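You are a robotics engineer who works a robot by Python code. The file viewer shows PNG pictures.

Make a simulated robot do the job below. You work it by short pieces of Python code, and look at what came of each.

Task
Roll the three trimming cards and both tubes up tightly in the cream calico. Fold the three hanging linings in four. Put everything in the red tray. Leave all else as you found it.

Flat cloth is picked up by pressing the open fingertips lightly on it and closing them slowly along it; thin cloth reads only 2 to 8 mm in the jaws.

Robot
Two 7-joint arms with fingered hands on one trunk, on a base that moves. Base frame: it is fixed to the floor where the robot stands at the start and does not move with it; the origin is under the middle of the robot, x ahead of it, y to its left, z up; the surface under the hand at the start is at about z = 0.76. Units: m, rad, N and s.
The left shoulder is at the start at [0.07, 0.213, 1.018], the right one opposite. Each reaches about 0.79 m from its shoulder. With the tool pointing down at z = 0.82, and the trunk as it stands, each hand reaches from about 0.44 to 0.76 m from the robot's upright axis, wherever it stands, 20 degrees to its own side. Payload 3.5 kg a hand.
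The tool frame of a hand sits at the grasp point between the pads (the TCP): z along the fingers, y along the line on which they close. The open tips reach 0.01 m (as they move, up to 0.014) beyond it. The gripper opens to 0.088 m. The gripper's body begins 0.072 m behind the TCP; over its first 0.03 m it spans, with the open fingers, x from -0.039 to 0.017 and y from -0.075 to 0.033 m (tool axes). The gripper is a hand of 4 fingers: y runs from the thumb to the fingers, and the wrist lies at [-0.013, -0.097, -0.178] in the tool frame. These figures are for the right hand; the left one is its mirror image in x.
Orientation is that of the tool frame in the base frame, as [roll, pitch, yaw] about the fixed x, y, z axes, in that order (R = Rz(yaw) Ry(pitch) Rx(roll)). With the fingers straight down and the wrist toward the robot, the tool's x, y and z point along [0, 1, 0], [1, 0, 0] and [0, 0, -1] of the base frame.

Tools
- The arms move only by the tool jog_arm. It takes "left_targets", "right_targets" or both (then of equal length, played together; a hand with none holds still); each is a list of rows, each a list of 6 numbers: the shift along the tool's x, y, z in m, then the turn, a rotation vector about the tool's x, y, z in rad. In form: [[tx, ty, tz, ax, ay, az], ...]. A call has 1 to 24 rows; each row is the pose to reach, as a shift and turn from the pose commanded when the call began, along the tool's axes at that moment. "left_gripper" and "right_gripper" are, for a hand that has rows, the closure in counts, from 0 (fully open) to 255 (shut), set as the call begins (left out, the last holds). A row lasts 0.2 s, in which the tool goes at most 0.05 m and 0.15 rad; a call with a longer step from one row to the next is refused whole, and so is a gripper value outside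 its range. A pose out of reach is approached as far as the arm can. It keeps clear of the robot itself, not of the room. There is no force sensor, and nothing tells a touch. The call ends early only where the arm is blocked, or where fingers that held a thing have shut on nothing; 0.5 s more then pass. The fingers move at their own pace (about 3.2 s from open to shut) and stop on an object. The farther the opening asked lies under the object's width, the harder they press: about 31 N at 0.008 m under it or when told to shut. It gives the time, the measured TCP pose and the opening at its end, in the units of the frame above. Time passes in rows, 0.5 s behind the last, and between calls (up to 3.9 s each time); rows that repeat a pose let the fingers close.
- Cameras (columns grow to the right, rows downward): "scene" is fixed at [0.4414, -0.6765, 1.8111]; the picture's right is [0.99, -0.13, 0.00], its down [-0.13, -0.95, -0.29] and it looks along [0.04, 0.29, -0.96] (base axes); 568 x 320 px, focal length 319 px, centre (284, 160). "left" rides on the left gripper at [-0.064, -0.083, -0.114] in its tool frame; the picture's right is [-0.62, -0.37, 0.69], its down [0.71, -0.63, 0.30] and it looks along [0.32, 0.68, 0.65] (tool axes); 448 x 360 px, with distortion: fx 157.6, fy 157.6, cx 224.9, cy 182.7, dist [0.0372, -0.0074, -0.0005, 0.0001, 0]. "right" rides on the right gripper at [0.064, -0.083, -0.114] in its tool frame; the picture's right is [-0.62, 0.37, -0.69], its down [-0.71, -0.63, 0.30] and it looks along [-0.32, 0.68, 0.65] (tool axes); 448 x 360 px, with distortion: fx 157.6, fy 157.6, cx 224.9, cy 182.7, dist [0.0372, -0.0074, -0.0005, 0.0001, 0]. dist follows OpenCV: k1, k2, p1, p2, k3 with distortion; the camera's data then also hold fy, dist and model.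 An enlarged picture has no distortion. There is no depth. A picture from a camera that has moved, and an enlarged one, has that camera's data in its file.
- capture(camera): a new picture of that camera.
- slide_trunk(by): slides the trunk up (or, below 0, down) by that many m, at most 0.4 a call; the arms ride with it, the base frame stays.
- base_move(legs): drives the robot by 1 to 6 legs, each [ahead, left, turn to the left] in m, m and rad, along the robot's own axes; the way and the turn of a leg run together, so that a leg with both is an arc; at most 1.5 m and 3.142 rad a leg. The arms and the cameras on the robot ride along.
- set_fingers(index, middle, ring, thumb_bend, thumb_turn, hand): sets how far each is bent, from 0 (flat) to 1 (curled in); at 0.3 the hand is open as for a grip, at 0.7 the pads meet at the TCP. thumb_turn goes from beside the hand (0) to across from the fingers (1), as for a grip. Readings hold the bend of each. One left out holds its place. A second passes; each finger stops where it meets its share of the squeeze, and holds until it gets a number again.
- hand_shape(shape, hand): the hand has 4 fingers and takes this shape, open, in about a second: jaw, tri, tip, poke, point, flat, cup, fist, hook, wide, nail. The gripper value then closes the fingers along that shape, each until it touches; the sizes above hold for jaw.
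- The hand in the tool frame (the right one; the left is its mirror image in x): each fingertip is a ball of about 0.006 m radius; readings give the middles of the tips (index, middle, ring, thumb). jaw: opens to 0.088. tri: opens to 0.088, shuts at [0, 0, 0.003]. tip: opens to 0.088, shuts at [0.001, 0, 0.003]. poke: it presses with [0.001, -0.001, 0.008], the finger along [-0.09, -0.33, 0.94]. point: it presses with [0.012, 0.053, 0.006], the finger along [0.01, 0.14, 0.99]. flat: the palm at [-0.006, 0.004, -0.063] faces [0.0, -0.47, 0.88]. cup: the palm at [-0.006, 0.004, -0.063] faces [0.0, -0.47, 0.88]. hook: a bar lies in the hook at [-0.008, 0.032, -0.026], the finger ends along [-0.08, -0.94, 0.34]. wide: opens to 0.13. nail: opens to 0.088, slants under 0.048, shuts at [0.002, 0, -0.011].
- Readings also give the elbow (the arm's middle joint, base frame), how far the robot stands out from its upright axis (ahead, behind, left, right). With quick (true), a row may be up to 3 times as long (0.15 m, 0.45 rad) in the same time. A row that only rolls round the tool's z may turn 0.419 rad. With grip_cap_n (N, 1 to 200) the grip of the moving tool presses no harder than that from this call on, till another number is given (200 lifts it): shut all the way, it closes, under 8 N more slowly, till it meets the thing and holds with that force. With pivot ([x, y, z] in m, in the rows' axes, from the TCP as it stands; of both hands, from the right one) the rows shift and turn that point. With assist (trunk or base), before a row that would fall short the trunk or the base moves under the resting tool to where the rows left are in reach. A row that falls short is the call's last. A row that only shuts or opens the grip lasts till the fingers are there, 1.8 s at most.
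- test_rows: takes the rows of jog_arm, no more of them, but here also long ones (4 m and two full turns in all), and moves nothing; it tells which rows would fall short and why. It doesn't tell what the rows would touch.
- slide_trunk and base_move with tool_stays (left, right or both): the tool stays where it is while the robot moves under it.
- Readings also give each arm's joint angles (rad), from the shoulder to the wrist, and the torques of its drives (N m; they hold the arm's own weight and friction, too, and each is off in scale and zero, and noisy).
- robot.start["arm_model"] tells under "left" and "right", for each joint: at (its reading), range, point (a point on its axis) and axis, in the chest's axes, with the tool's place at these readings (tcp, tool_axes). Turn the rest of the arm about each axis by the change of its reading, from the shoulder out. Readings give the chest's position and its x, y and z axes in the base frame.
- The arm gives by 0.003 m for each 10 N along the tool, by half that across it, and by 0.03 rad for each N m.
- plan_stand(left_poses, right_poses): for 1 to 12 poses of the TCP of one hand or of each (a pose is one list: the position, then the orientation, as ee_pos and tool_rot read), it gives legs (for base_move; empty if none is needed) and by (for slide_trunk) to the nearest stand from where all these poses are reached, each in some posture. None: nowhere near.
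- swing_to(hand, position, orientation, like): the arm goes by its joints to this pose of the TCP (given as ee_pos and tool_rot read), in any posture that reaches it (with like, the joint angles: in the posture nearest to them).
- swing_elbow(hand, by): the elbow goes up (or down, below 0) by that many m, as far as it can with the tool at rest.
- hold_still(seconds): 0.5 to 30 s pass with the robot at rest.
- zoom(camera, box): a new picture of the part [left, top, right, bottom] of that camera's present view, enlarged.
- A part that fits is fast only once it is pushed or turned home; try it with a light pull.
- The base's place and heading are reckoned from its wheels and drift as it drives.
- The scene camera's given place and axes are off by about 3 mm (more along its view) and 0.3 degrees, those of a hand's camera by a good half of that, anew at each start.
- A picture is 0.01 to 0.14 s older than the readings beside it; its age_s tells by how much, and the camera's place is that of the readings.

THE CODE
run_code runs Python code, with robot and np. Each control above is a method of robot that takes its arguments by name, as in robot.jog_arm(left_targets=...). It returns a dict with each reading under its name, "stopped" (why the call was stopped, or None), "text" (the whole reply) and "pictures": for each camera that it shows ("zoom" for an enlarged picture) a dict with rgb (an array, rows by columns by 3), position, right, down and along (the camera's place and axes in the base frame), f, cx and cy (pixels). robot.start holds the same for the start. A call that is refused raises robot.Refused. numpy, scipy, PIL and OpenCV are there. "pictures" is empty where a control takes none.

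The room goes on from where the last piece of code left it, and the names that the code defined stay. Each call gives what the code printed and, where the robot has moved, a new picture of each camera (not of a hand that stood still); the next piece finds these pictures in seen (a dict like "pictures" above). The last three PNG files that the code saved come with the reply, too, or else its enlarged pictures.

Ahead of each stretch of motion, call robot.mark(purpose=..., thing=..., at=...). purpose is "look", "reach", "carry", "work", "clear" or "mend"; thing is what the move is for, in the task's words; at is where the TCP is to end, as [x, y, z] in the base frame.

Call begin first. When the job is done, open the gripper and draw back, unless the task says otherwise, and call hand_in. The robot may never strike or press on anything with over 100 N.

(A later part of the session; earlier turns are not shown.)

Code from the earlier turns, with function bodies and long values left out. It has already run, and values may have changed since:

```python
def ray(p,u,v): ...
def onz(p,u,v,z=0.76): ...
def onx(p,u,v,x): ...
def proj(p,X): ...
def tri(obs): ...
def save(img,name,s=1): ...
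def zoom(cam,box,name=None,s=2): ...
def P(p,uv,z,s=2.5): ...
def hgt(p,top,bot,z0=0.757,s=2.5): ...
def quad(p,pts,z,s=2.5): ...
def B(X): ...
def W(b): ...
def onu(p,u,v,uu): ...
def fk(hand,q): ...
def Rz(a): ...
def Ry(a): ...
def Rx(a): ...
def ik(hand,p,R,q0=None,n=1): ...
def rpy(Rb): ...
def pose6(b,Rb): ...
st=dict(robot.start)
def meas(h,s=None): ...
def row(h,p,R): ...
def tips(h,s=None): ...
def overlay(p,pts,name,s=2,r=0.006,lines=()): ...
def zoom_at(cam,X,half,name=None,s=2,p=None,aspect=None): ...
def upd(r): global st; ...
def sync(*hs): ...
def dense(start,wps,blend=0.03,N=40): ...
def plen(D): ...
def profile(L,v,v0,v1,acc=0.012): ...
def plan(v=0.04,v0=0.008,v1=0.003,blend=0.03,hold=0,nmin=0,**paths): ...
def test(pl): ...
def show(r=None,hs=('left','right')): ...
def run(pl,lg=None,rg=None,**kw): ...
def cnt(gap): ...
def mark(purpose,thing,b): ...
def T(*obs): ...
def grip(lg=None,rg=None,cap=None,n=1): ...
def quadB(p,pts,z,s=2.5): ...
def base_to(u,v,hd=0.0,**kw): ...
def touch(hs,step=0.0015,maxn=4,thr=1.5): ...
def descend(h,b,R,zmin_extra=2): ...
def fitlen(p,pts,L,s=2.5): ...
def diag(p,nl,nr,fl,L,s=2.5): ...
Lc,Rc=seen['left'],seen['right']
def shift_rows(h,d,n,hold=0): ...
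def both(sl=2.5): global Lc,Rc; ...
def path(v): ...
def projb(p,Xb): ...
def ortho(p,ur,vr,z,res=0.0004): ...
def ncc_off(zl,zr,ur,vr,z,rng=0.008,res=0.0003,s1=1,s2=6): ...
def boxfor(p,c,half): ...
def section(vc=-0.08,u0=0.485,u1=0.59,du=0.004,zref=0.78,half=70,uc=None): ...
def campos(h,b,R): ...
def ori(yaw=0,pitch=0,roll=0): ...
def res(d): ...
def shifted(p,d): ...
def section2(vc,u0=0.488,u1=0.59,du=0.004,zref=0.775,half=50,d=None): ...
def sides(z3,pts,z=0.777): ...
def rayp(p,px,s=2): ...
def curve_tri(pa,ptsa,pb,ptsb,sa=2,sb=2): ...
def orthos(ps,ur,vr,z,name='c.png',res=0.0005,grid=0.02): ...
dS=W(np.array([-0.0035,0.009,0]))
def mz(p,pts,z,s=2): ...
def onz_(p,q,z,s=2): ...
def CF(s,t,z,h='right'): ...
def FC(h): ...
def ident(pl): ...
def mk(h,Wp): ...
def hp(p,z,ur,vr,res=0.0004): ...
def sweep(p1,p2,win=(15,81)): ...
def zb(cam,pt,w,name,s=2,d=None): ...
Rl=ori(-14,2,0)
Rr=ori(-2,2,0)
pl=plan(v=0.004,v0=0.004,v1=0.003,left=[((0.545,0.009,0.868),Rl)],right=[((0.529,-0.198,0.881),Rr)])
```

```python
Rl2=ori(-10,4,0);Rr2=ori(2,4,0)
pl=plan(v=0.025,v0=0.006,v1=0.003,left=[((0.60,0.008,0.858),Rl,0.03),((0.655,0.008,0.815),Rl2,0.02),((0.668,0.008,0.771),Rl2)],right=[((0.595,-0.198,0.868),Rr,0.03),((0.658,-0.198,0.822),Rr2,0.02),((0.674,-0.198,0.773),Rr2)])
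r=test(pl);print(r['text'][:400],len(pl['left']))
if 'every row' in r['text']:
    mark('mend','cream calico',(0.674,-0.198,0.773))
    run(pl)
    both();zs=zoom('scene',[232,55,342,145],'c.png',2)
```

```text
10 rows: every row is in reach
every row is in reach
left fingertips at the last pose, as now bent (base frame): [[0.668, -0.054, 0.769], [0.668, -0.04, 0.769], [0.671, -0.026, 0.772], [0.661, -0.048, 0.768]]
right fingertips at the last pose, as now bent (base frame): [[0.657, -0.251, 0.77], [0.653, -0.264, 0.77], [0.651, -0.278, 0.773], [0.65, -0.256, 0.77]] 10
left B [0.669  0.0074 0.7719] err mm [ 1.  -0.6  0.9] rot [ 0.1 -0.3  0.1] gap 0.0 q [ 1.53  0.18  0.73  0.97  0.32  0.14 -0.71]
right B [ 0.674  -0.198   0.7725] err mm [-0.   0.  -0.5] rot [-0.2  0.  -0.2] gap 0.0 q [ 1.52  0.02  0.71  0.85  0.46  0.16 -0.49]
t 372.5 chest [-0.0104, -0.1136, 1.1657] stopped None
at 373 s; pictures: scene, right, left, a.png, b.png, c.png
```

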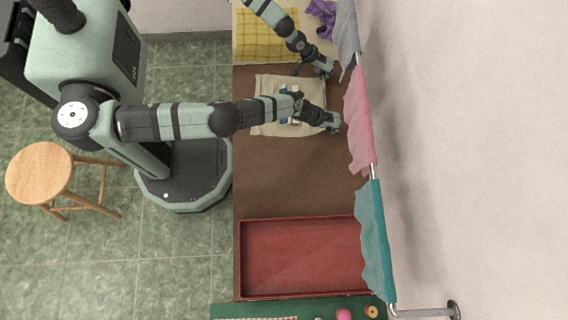

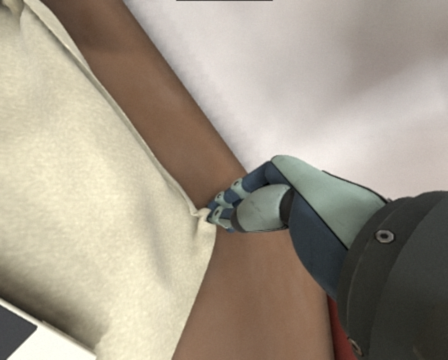

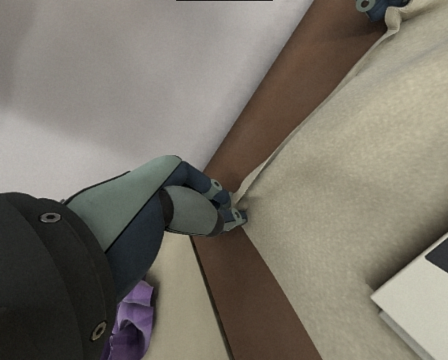

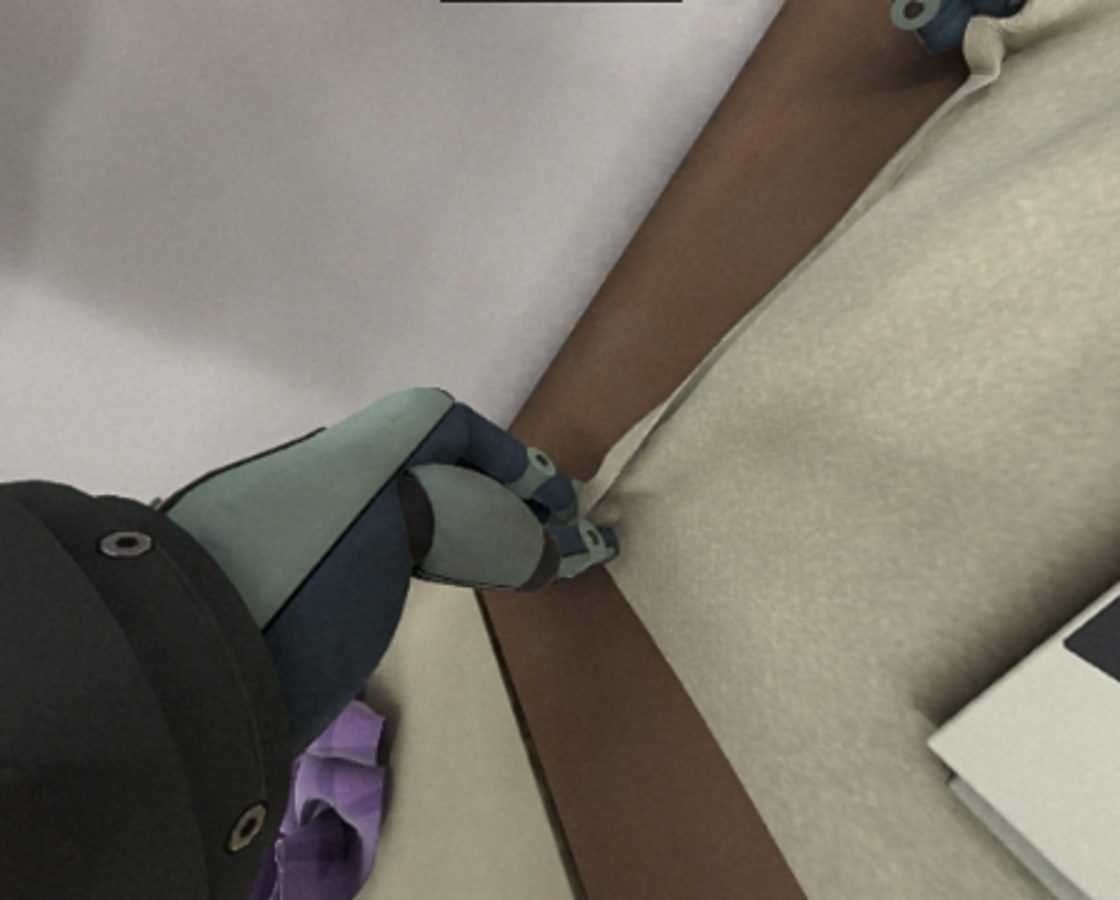

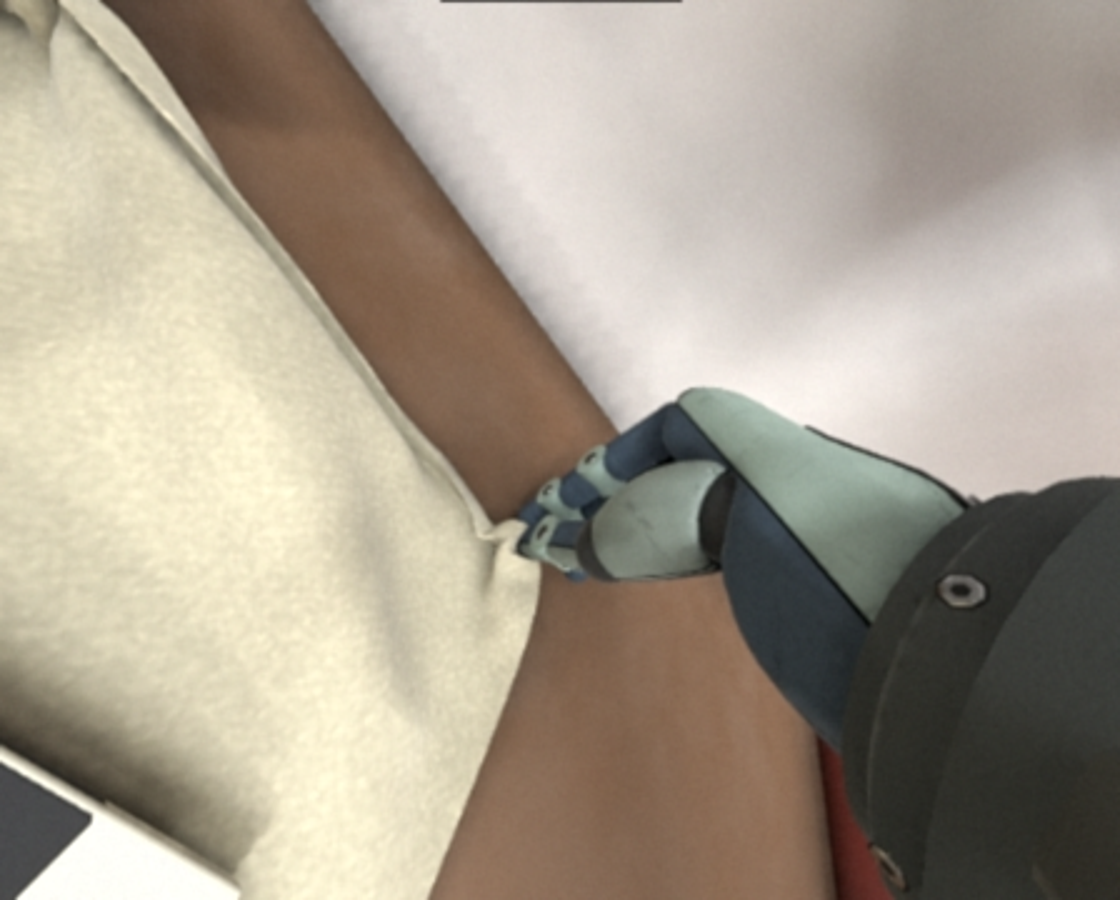

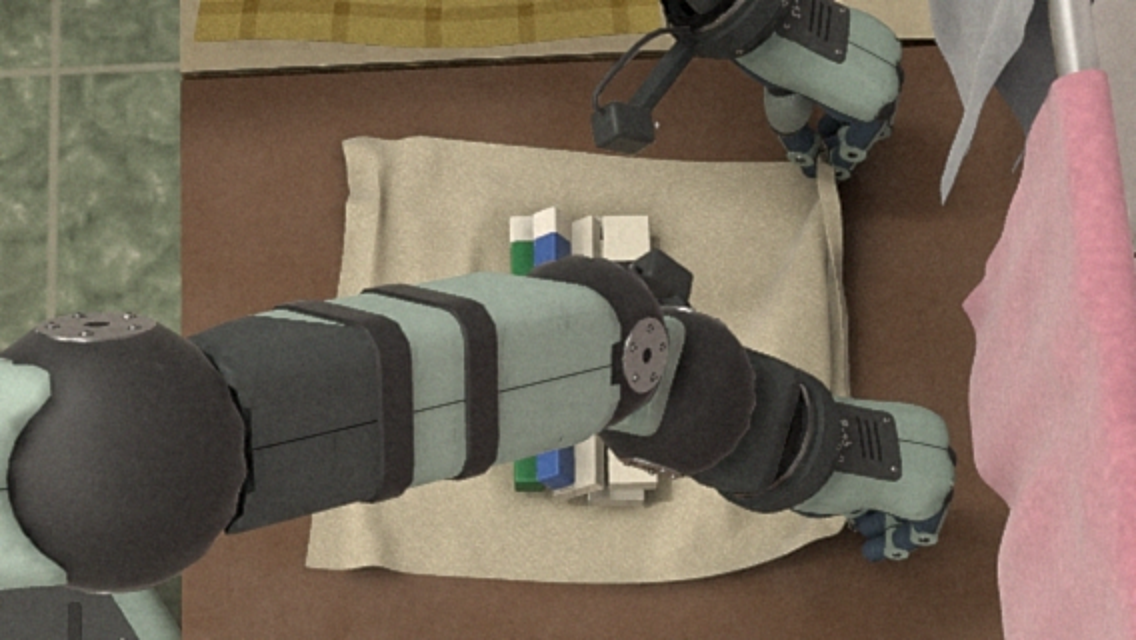

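```python
Rq=ori(-1,4,0)
pl=plan(v=0.025,v0=0.006,v1=0.003,right=[((0.674,-0.198,0.805),Rr2,0.012),((0.58,-0.125,0.825),Rq,0.03),((0.542,-0.097,0.81),Rq,0.01),((0.542,-0.097,0.795),Rq)])
r=test(pl);print(r['text'][:300],len(pl['right']))
if 'every row' in r['text']:
    mark('mend','trimming cards and tubes',(0.542,-0.097,0.772))
    grip(rg=cnt(0.022))
    run(pl,rg=cnt(0.085))
    both();zs=zoom('scene',[232,55,342,145])
    orthos([shifted(zs,dS),Rc],(0.46,0.70),(-0.25,0.05),0.772,res=0.0004,grid=0.01)
```

```text
11 rows: every row is in reach
every row is in reach
right fingertips at the last pose, as now bent (base frame): [[0.534, -0.14, 0.792], [0.53, -0.152, 0.792], [0.527, -0.166, 0.795], [0.527, -0.144, 0.792]] 11
right B [ 0.6738 -0.1985  0.7724] err mm [-0.2 -0.5 -0.6] rot [-0.2  0.  -0.2] gap 0.0213 q [ 1.52  0.02  0.71  0.86  0.46  0.16 -0.49]
t 374.5 chest [-0.0102, -0.1135, 1.1657] stopped None
  tips [[0.0056, 0.0167, 0.0032], [-0.0088, 0.0161, 0.003], [-0.0231, 0.0187, 0.0001], [0.0001, -0.0166, 0.0019]] [0.6, 0.6, 0.6, 0.6, 1.0]
right B [ 0.5415 -0.0972  0.7952] err mm [-0.5 -0.2  0.2] rot [ 0.1 -0.1 -0.2] gap 0.0799 q [ 1.64 -0.07  0.9   1.42  0.89  0.56 -0.03]
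t 377.0 chest [-0.0105, -0.1131, 1.1659] stopped None
at 377 s; pictures: scene, right, a.png, b.png, c.png
```

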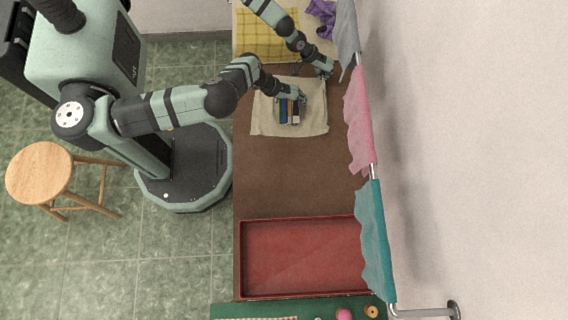

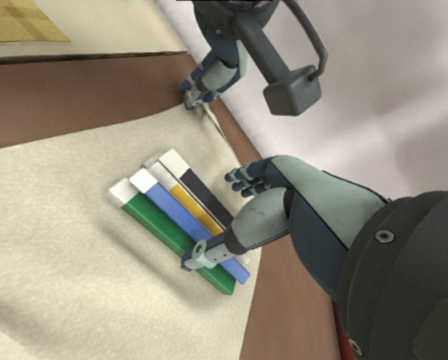

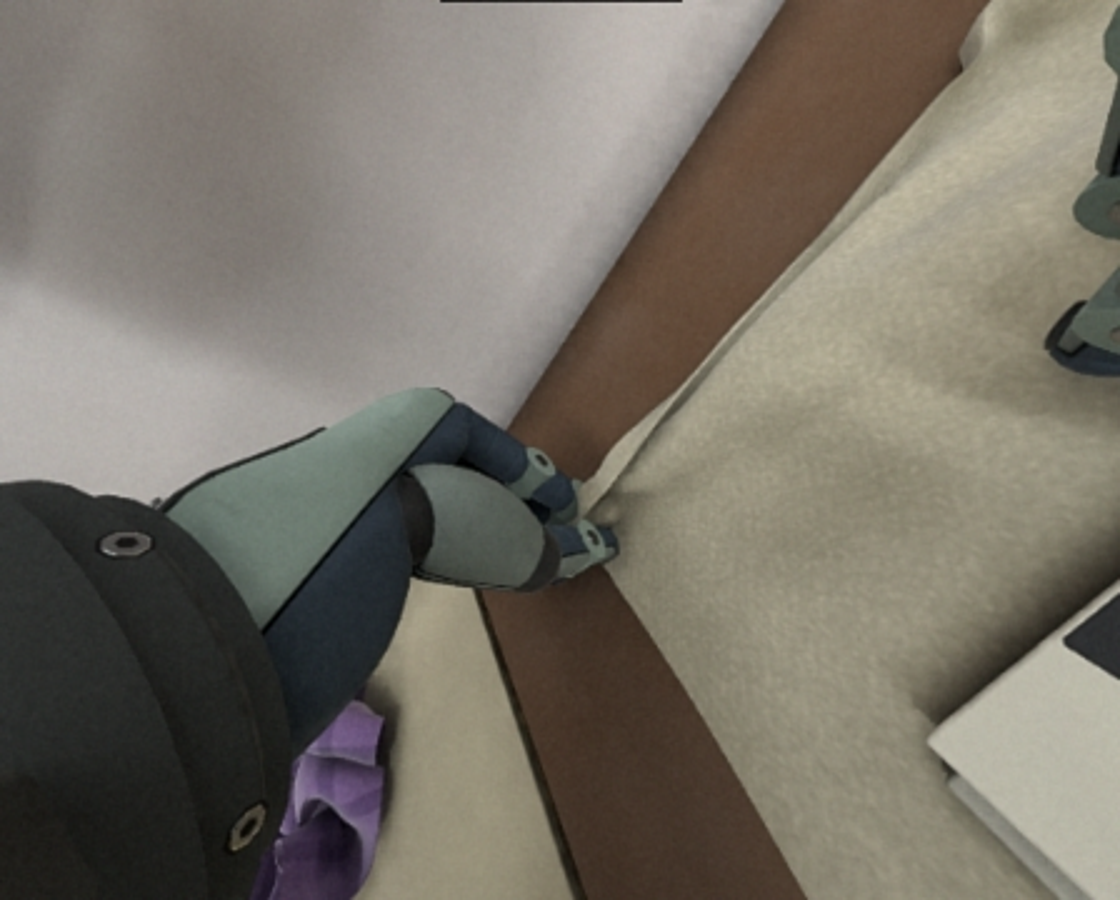

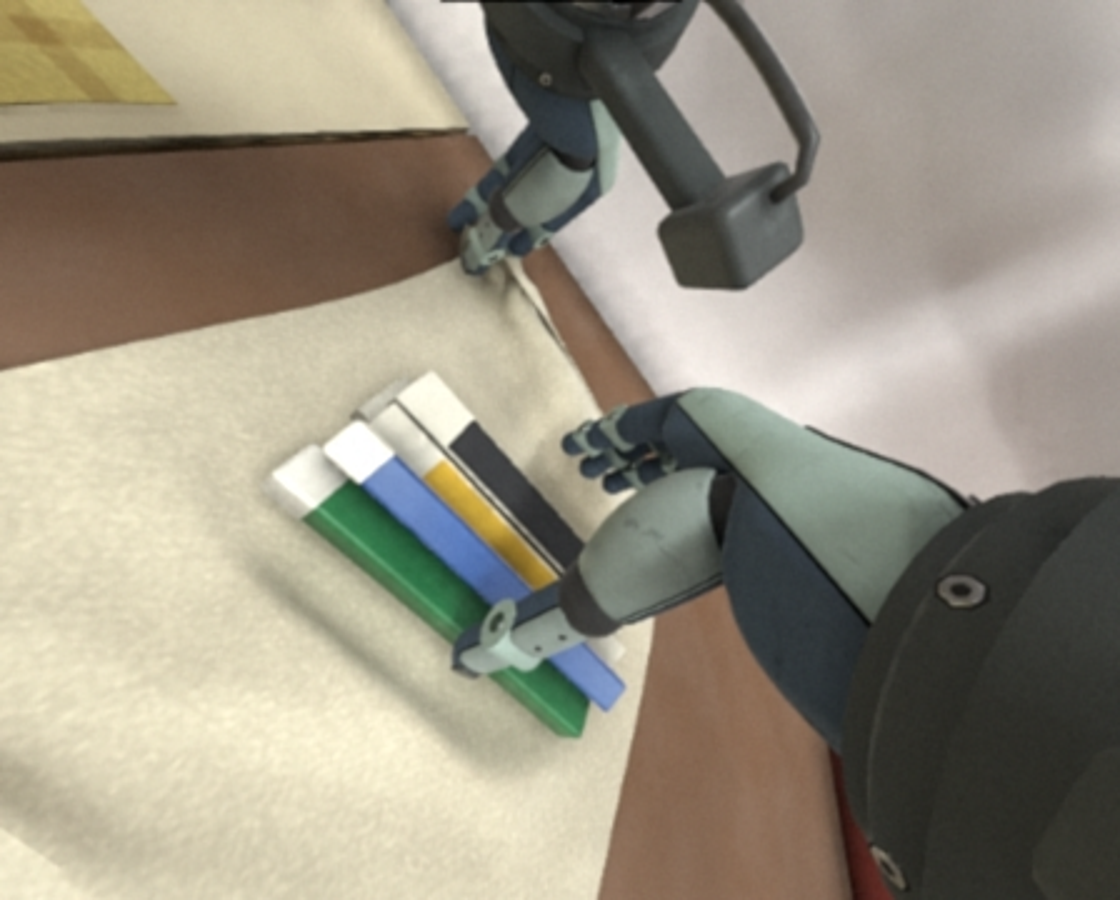

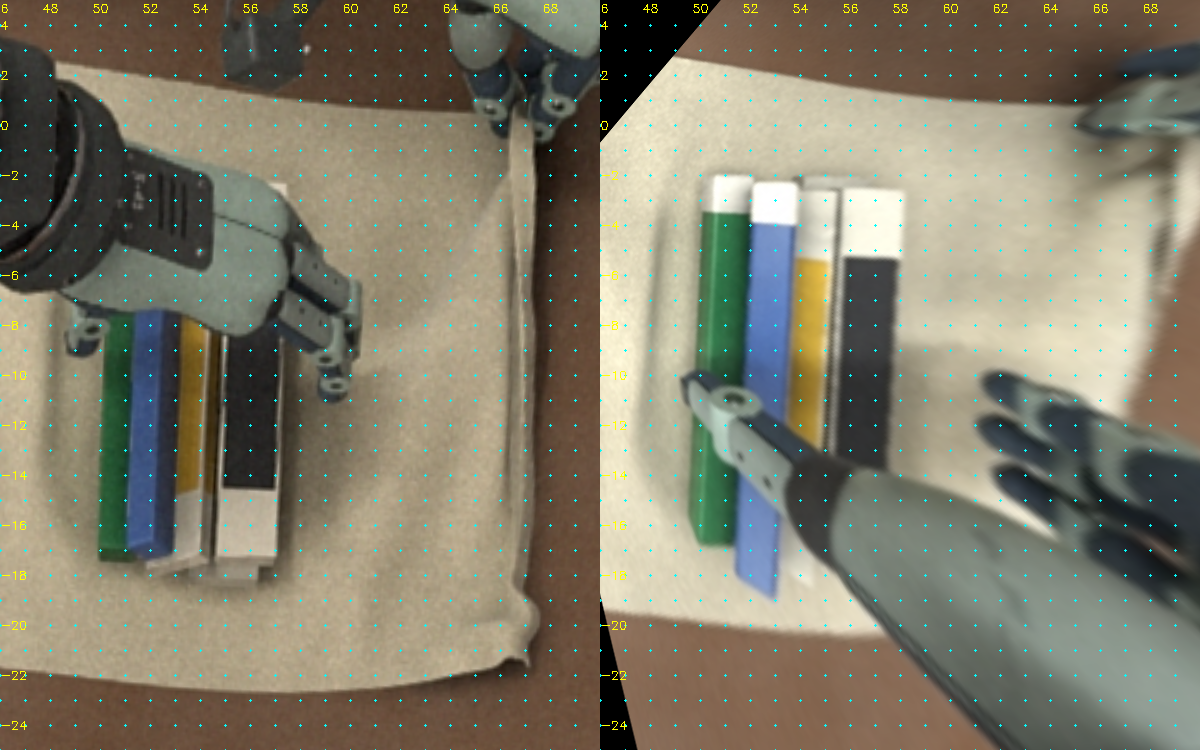

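```python
mark('mend','trimming cards and tubes',(0.531,-0.097,0.772))
run(plan(v=0.008,v0=0.005,v1=0.003,right=[((0.537,-0.097,0.788),Rq,0.003),((0.537,-0.097,0.7725),Rq)]),rg=cnt(0.086))
run({'right':shift_rows('right',(-0.006,0,0),7,hold=1)},rg=cnt(0.060),grip_cap_n=5)
print(st['right_fingertips'])
Rc=robot.capture(camera='right')['pictures']['right']
zB=zb('right',(0.535,-0.06,0.772),200,'b.png');zC=zb('scene',(0.535,-0.165,0.772),36,'c.png')
```

```text
right B [ 0.5365 -0.0981  0.7728] err mm [-0.5 -1.1  0.3] rot [-0.  -0.2 -0.2] gap 0.0821 q [ 1.59 -0.09  0.87  1.39  0.86  0.59 -0.03]
t 378.1 chest [-0.0105, -0.1131, 1.1659] stopped None
right B [ 0.5306 -0.097   0.7733] err mm [-0.4 -0.   0.8] rot [ 0.1 -0.2 -0.2] gap 0.0636 q [ 1.59 -0.09  0.87  1.42  0.87  0.6  -0.01]
t 380.9 chest [-0.0106, -0.1131, 1.1659] stopped None
[[0.0039, 0.0357, 0.004], [-0.0097, 0.0362, 0.0034], [-0.0237, 0.0369, -0.0007], [-0.0004, -0.0352, 0.0028]]
at 381 s; pictures: scene, right, b.png, c.png
```

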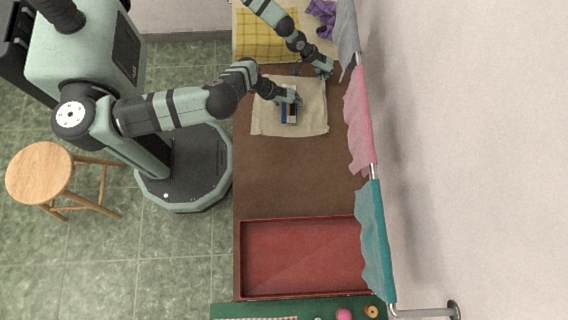

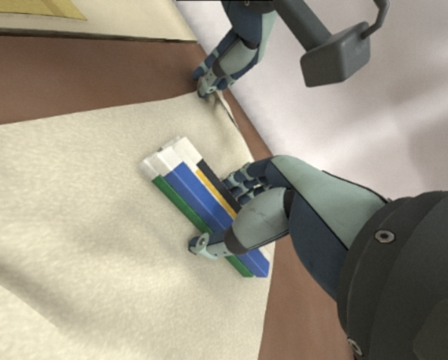

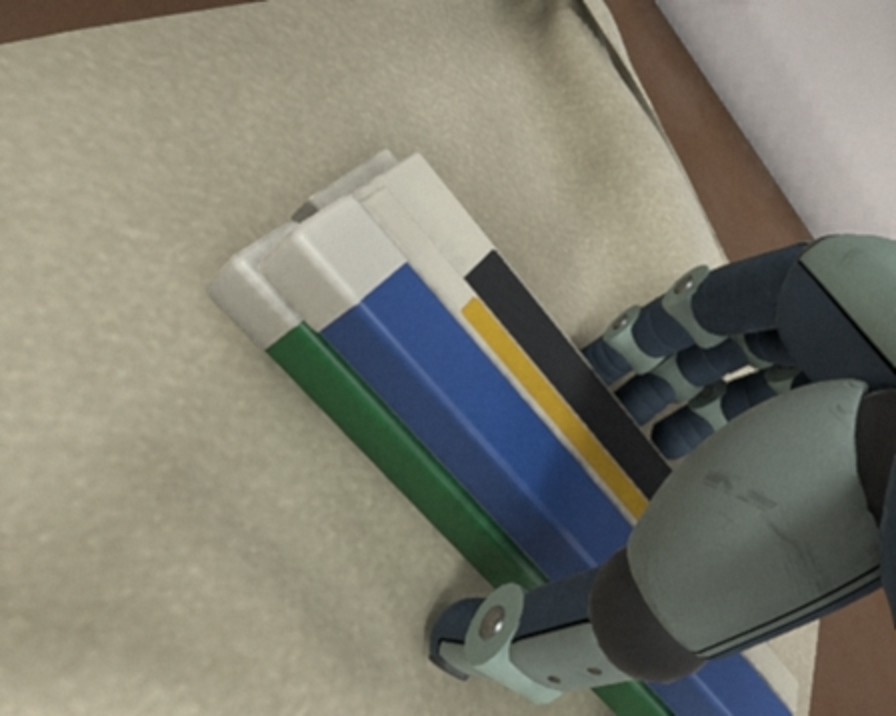

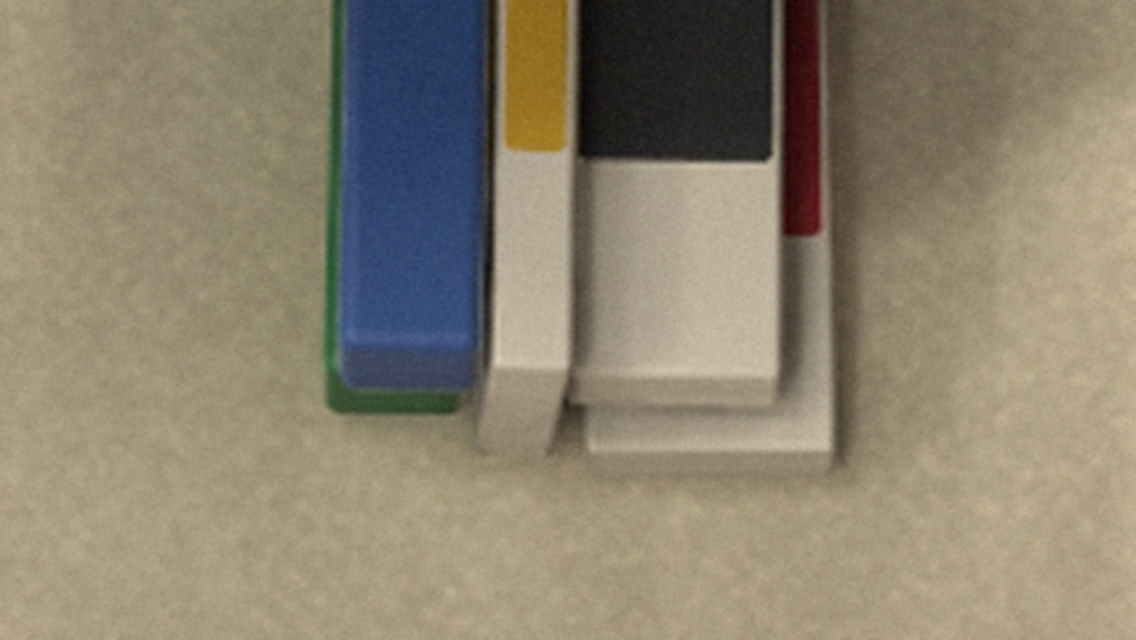

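```python
run({'right':shift_rows('right',(-0.004,0,-0.002),4,hold=4)},rg=255,grip_cap_n=5)
print(st['right_fingertips'])
Rc=robot.capture(camera='right')['pictures']['right']
zB=zb('right',(0.53,-0.06,0.772),200,'b.png');zC=zb('scene',(0.53,-0.165,0.772),36,'a.png')
zs=zoom('scene',[232,55,342,145])
orthos([shifted(zs,dS),Rc],(0.38,0.70),(-0.25,0.05),0.762,res=0.0005,grid=0.01)
```

```text
right B [ 0.527  -0.0977  0.77  ] err mm [-0.  -0.7 -0.5] rot [ 0.1 -0.1 -0.2] gap 0.0342 q [ 1.59 -0.09  0.87  1.43  0.87  0.61 -0.  ]
t 383.0 chest [-0.0105, -0.1131, 1.1658] stopped None
[[0.0056, 0.0215, 0.0022], [-0.0097, 0.0197, 0.003], [-0.023, 0.0183, 0.0], [0.001, -0.0264, 0.0025]]
at 384 s; pictures: scene, right, b.png, a.png, c.png
```

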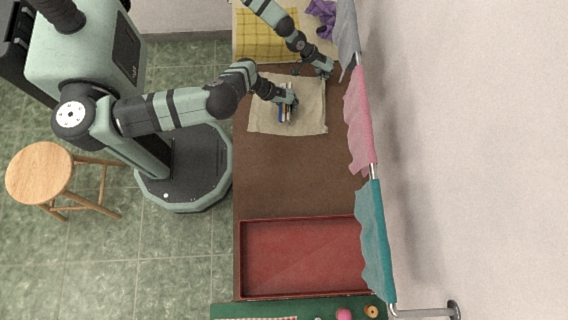

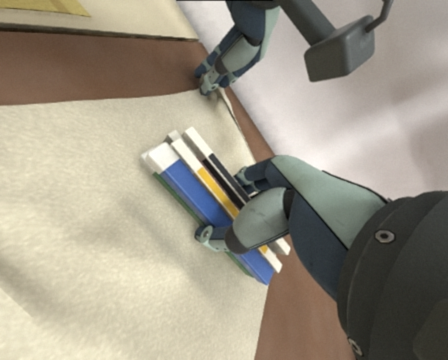

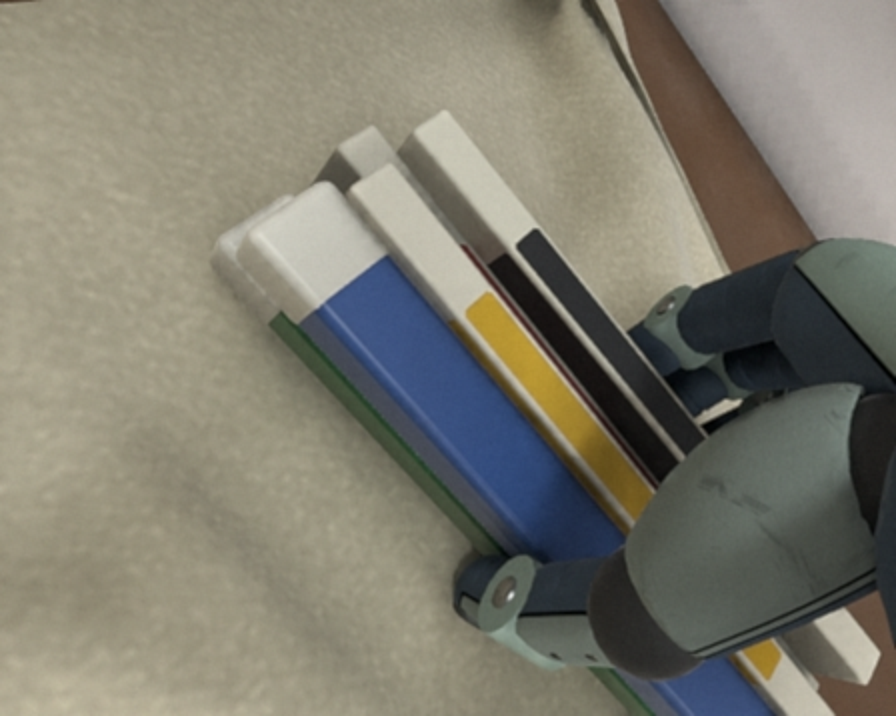

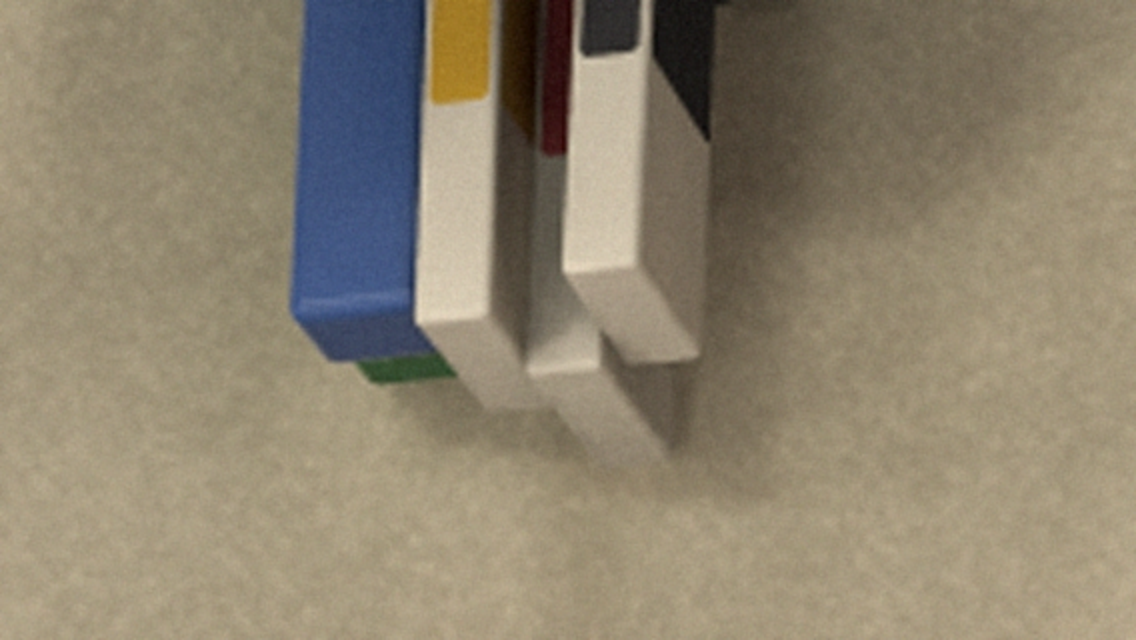

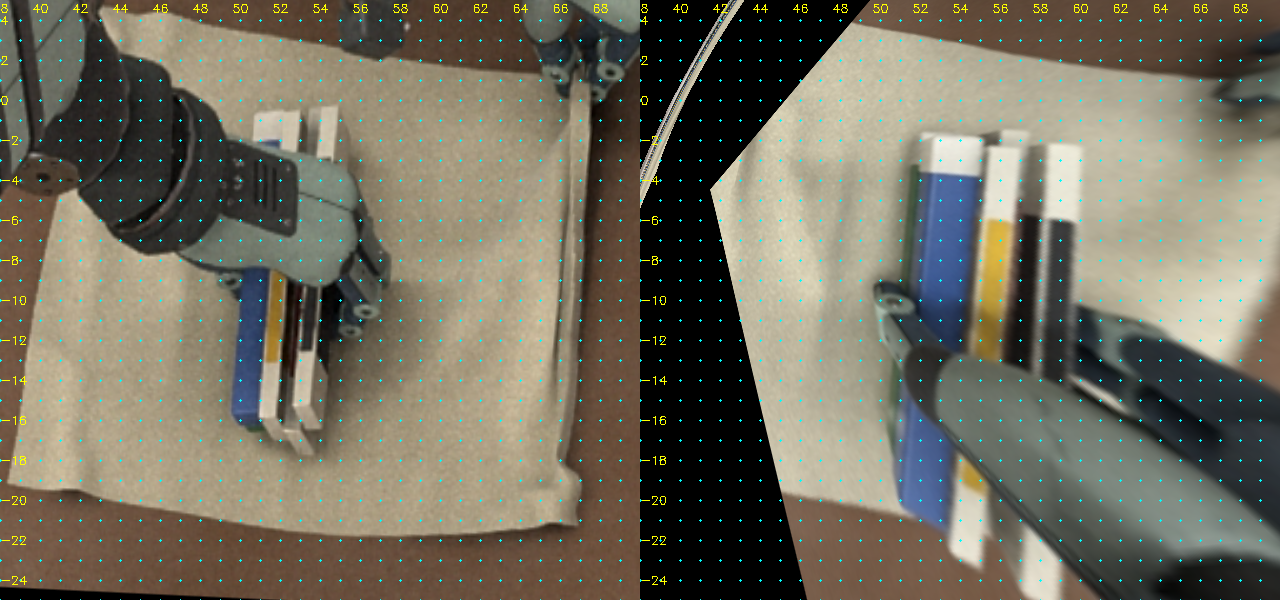

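```python
run({'right':shift_rows('right',(0.008,0,0),4,hold=3)},rg=cnt(0.052),grip_cap_n=5)
print(st['right_fingertips'])
Rc=robot.capture(camera='right')['pictures']['right']
zB=zb('right',(0.53,-0.06,0.772),200,'b.png');zC=zb('scene',(0.53,-0.165,0.772),36,'a.png')
```

```text
right B [ 0.5348 -0.0974  0.7705] err mm [-0.2 -0.4  0. ] rot [ 0.1 -0.2 -0.2] gap 0.0512 q [ 1.59 -0.09  0.87  1.39  0.86  0.59 -0.03]
t 387.2 chest [-0.0106, -0.1131, 1.1659] stopped None
[[0.0049, 0.0306, 0.0025], [-0.0097, 0.0319, 0.0033], [-0.0227, 0.0323, -0.0007], [0.0, -0.0329, 0.0022]]
at 387 s; pictures: scene, right, b.png, a.png
```

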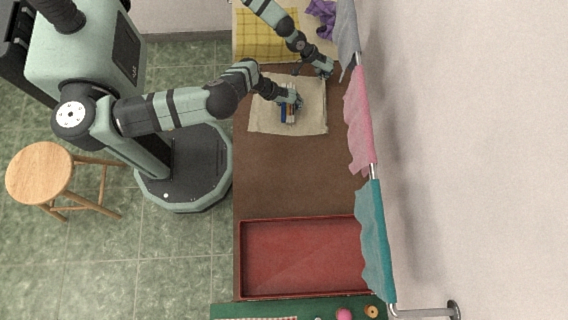

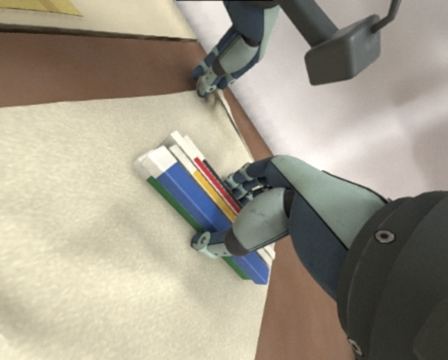

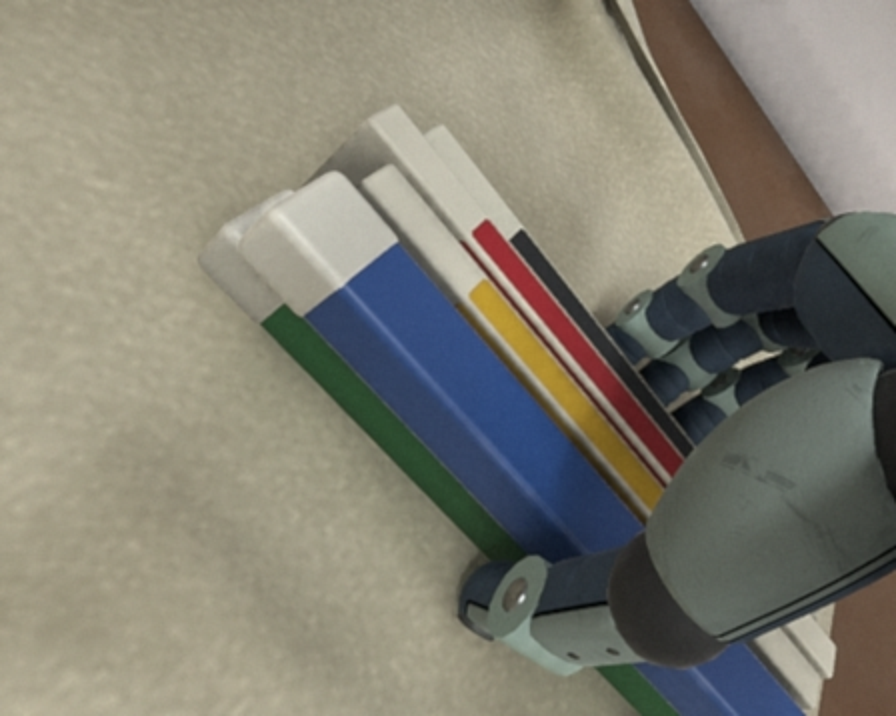

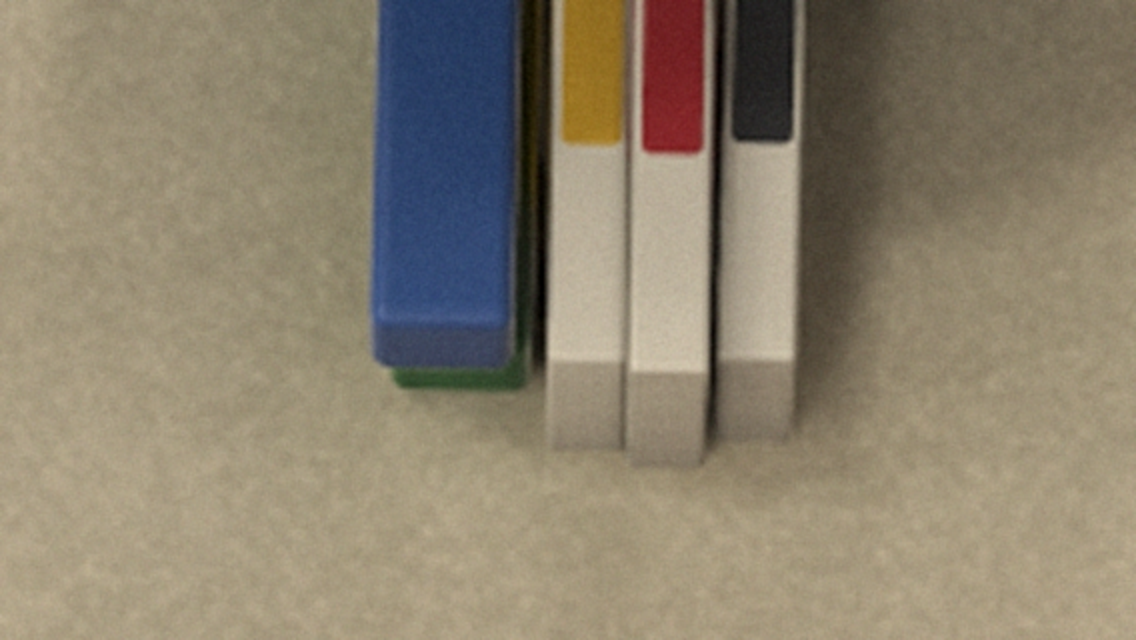

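```python
seen_scene=robot.capture(camera='scene')['pictures']['scene']
zs=zoom('scene',[232,55,342,145])
orthos([shifted(zs,dS),Rc],(0.36,0.70),(-0.25,0.07),0.762,res=0.0005,grid=0.01)
zC=zb('scene',(0.42,-0.165,0.762),44,'a.png');zB=zoom('right',[0,120,200,360],'b.png',2)
```

```text
at 387 s; pictures: c.png, a.png, b.png
```

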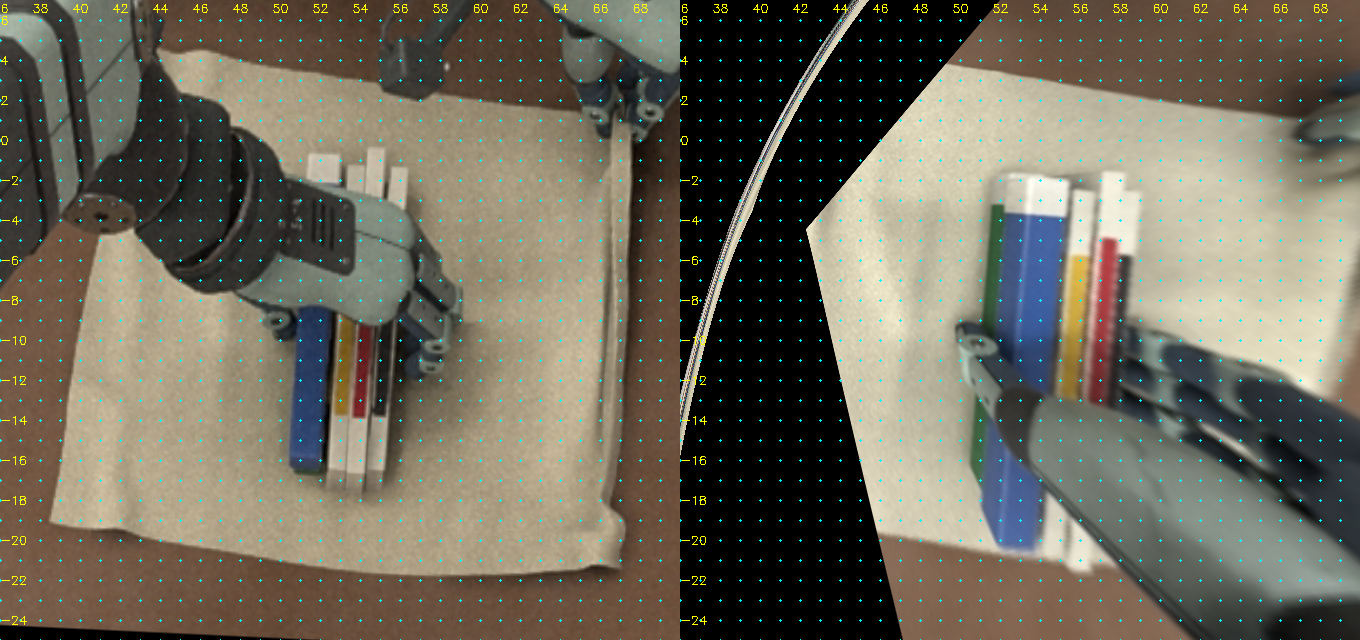

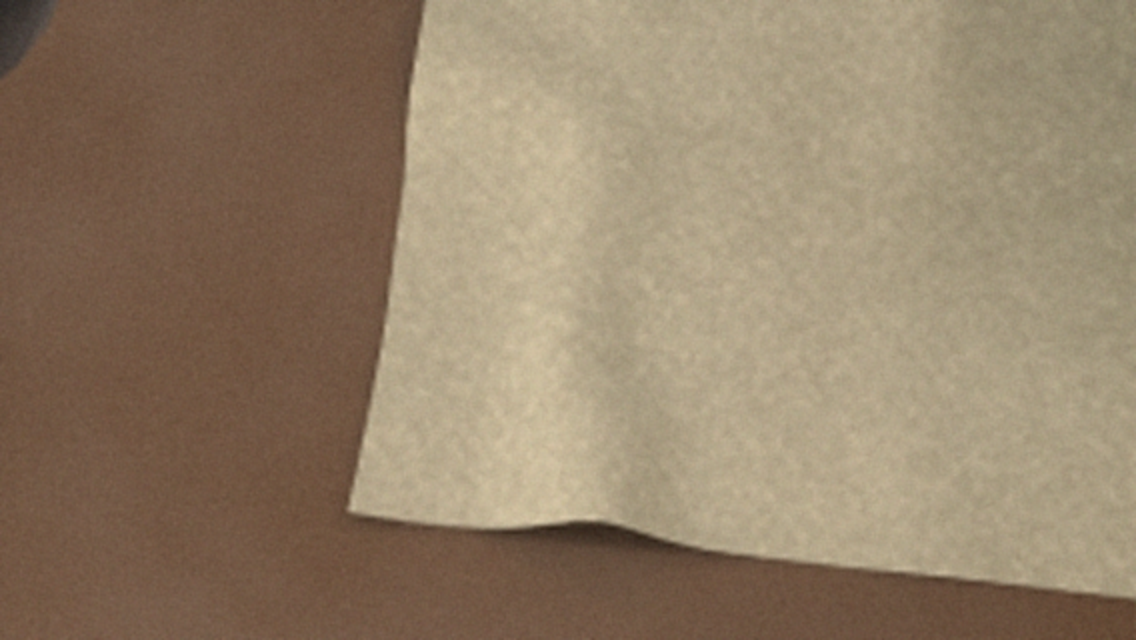

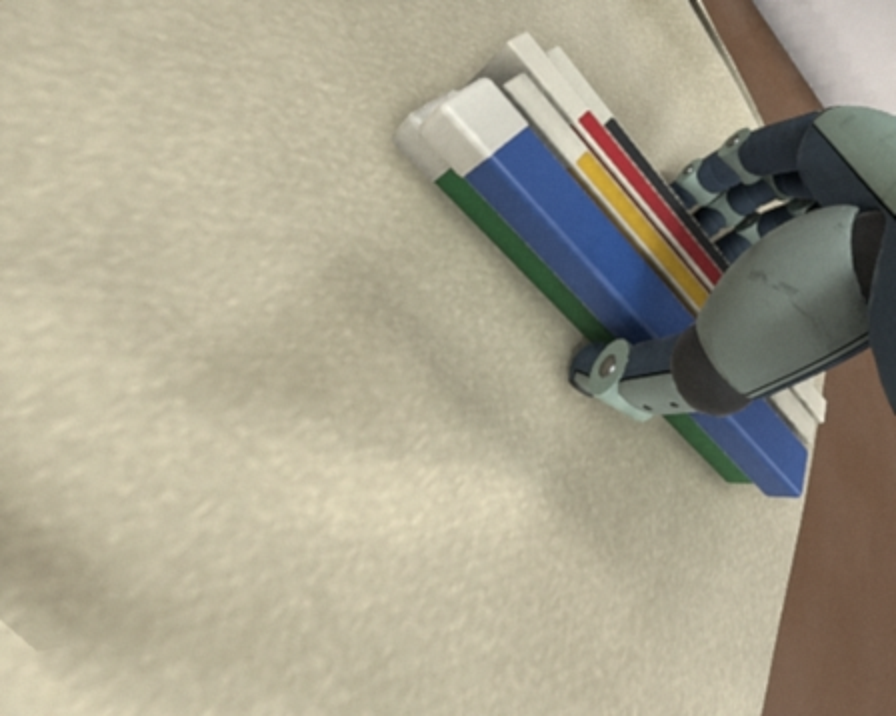

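```python
Rq=ori(-3,0,0)
mark('mend','trimming cards and tubes',(0.5305,-0.097,0.779))
run(plan(v=0.004,v0=0.003,v1=0.003,right=[((0.5315,-0.097,0.7705),ori(-1,3,0),0.001),((0.531,-0.097,0.7785),Rq)]),rg=cnt(0.054))
run({'right':shift_rows('right',(-0.001,0,0),3,hold=2),'left':shift_rows('left',(0,0,0),3,hold=2)},rg=cnt(0.040),lg=cnt(0.02),grip_cap_n=4)
print(st['right_fingertips'])
Rc=robot.capture(camera='right')['pictures']['right']
zB=zb('right',(0.53,-0.06,0.772),200,'b.png');zC=zb('scene',(0.53,-0.165,0.772),36,'a.png')
```

```text
right B [ 0.5305 -0.0977  0.778 ] err mm [-0.5 -0.7 -0.5] rot [0. 0. 0.] gap 0.0529 q [ 1.59 -0.07  0.93  1.38  0.92  0.51 -0.03]
t 388.9 chest [-0.0106, -0.1128, 1.1652] stopped None
right B [ 0.5295 -0.0977  0.7783] err mm [-0.5 -0.7 -0.2] rot [-0.  -0.1  0. ] gap 0.0411 q [ 1.59 -0.07  0.93  1.38  0.92  0.52 -0.03]
left B [0.669  0.0079 0.7717] err mm [ 1.  -0.1  0.7] rot [ 0.1 -0.3  0.1] gap 0.0206 q [ 1.52  0.19  0.77  0.96  0.33  0.15 -0.74]
t 391.0 chest [-0.0105, -0.1129, 1.1652] stopped None
[[0.0052, 0.026, 0.0035], [-0.0096, 0.0257, 0.0035], [-0.0229, 0.0268, -0.0003], [-0.0008, -0.0284, 0.0017]]
at 391 s; pictures: scene, right, left, b.png, a.png
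```

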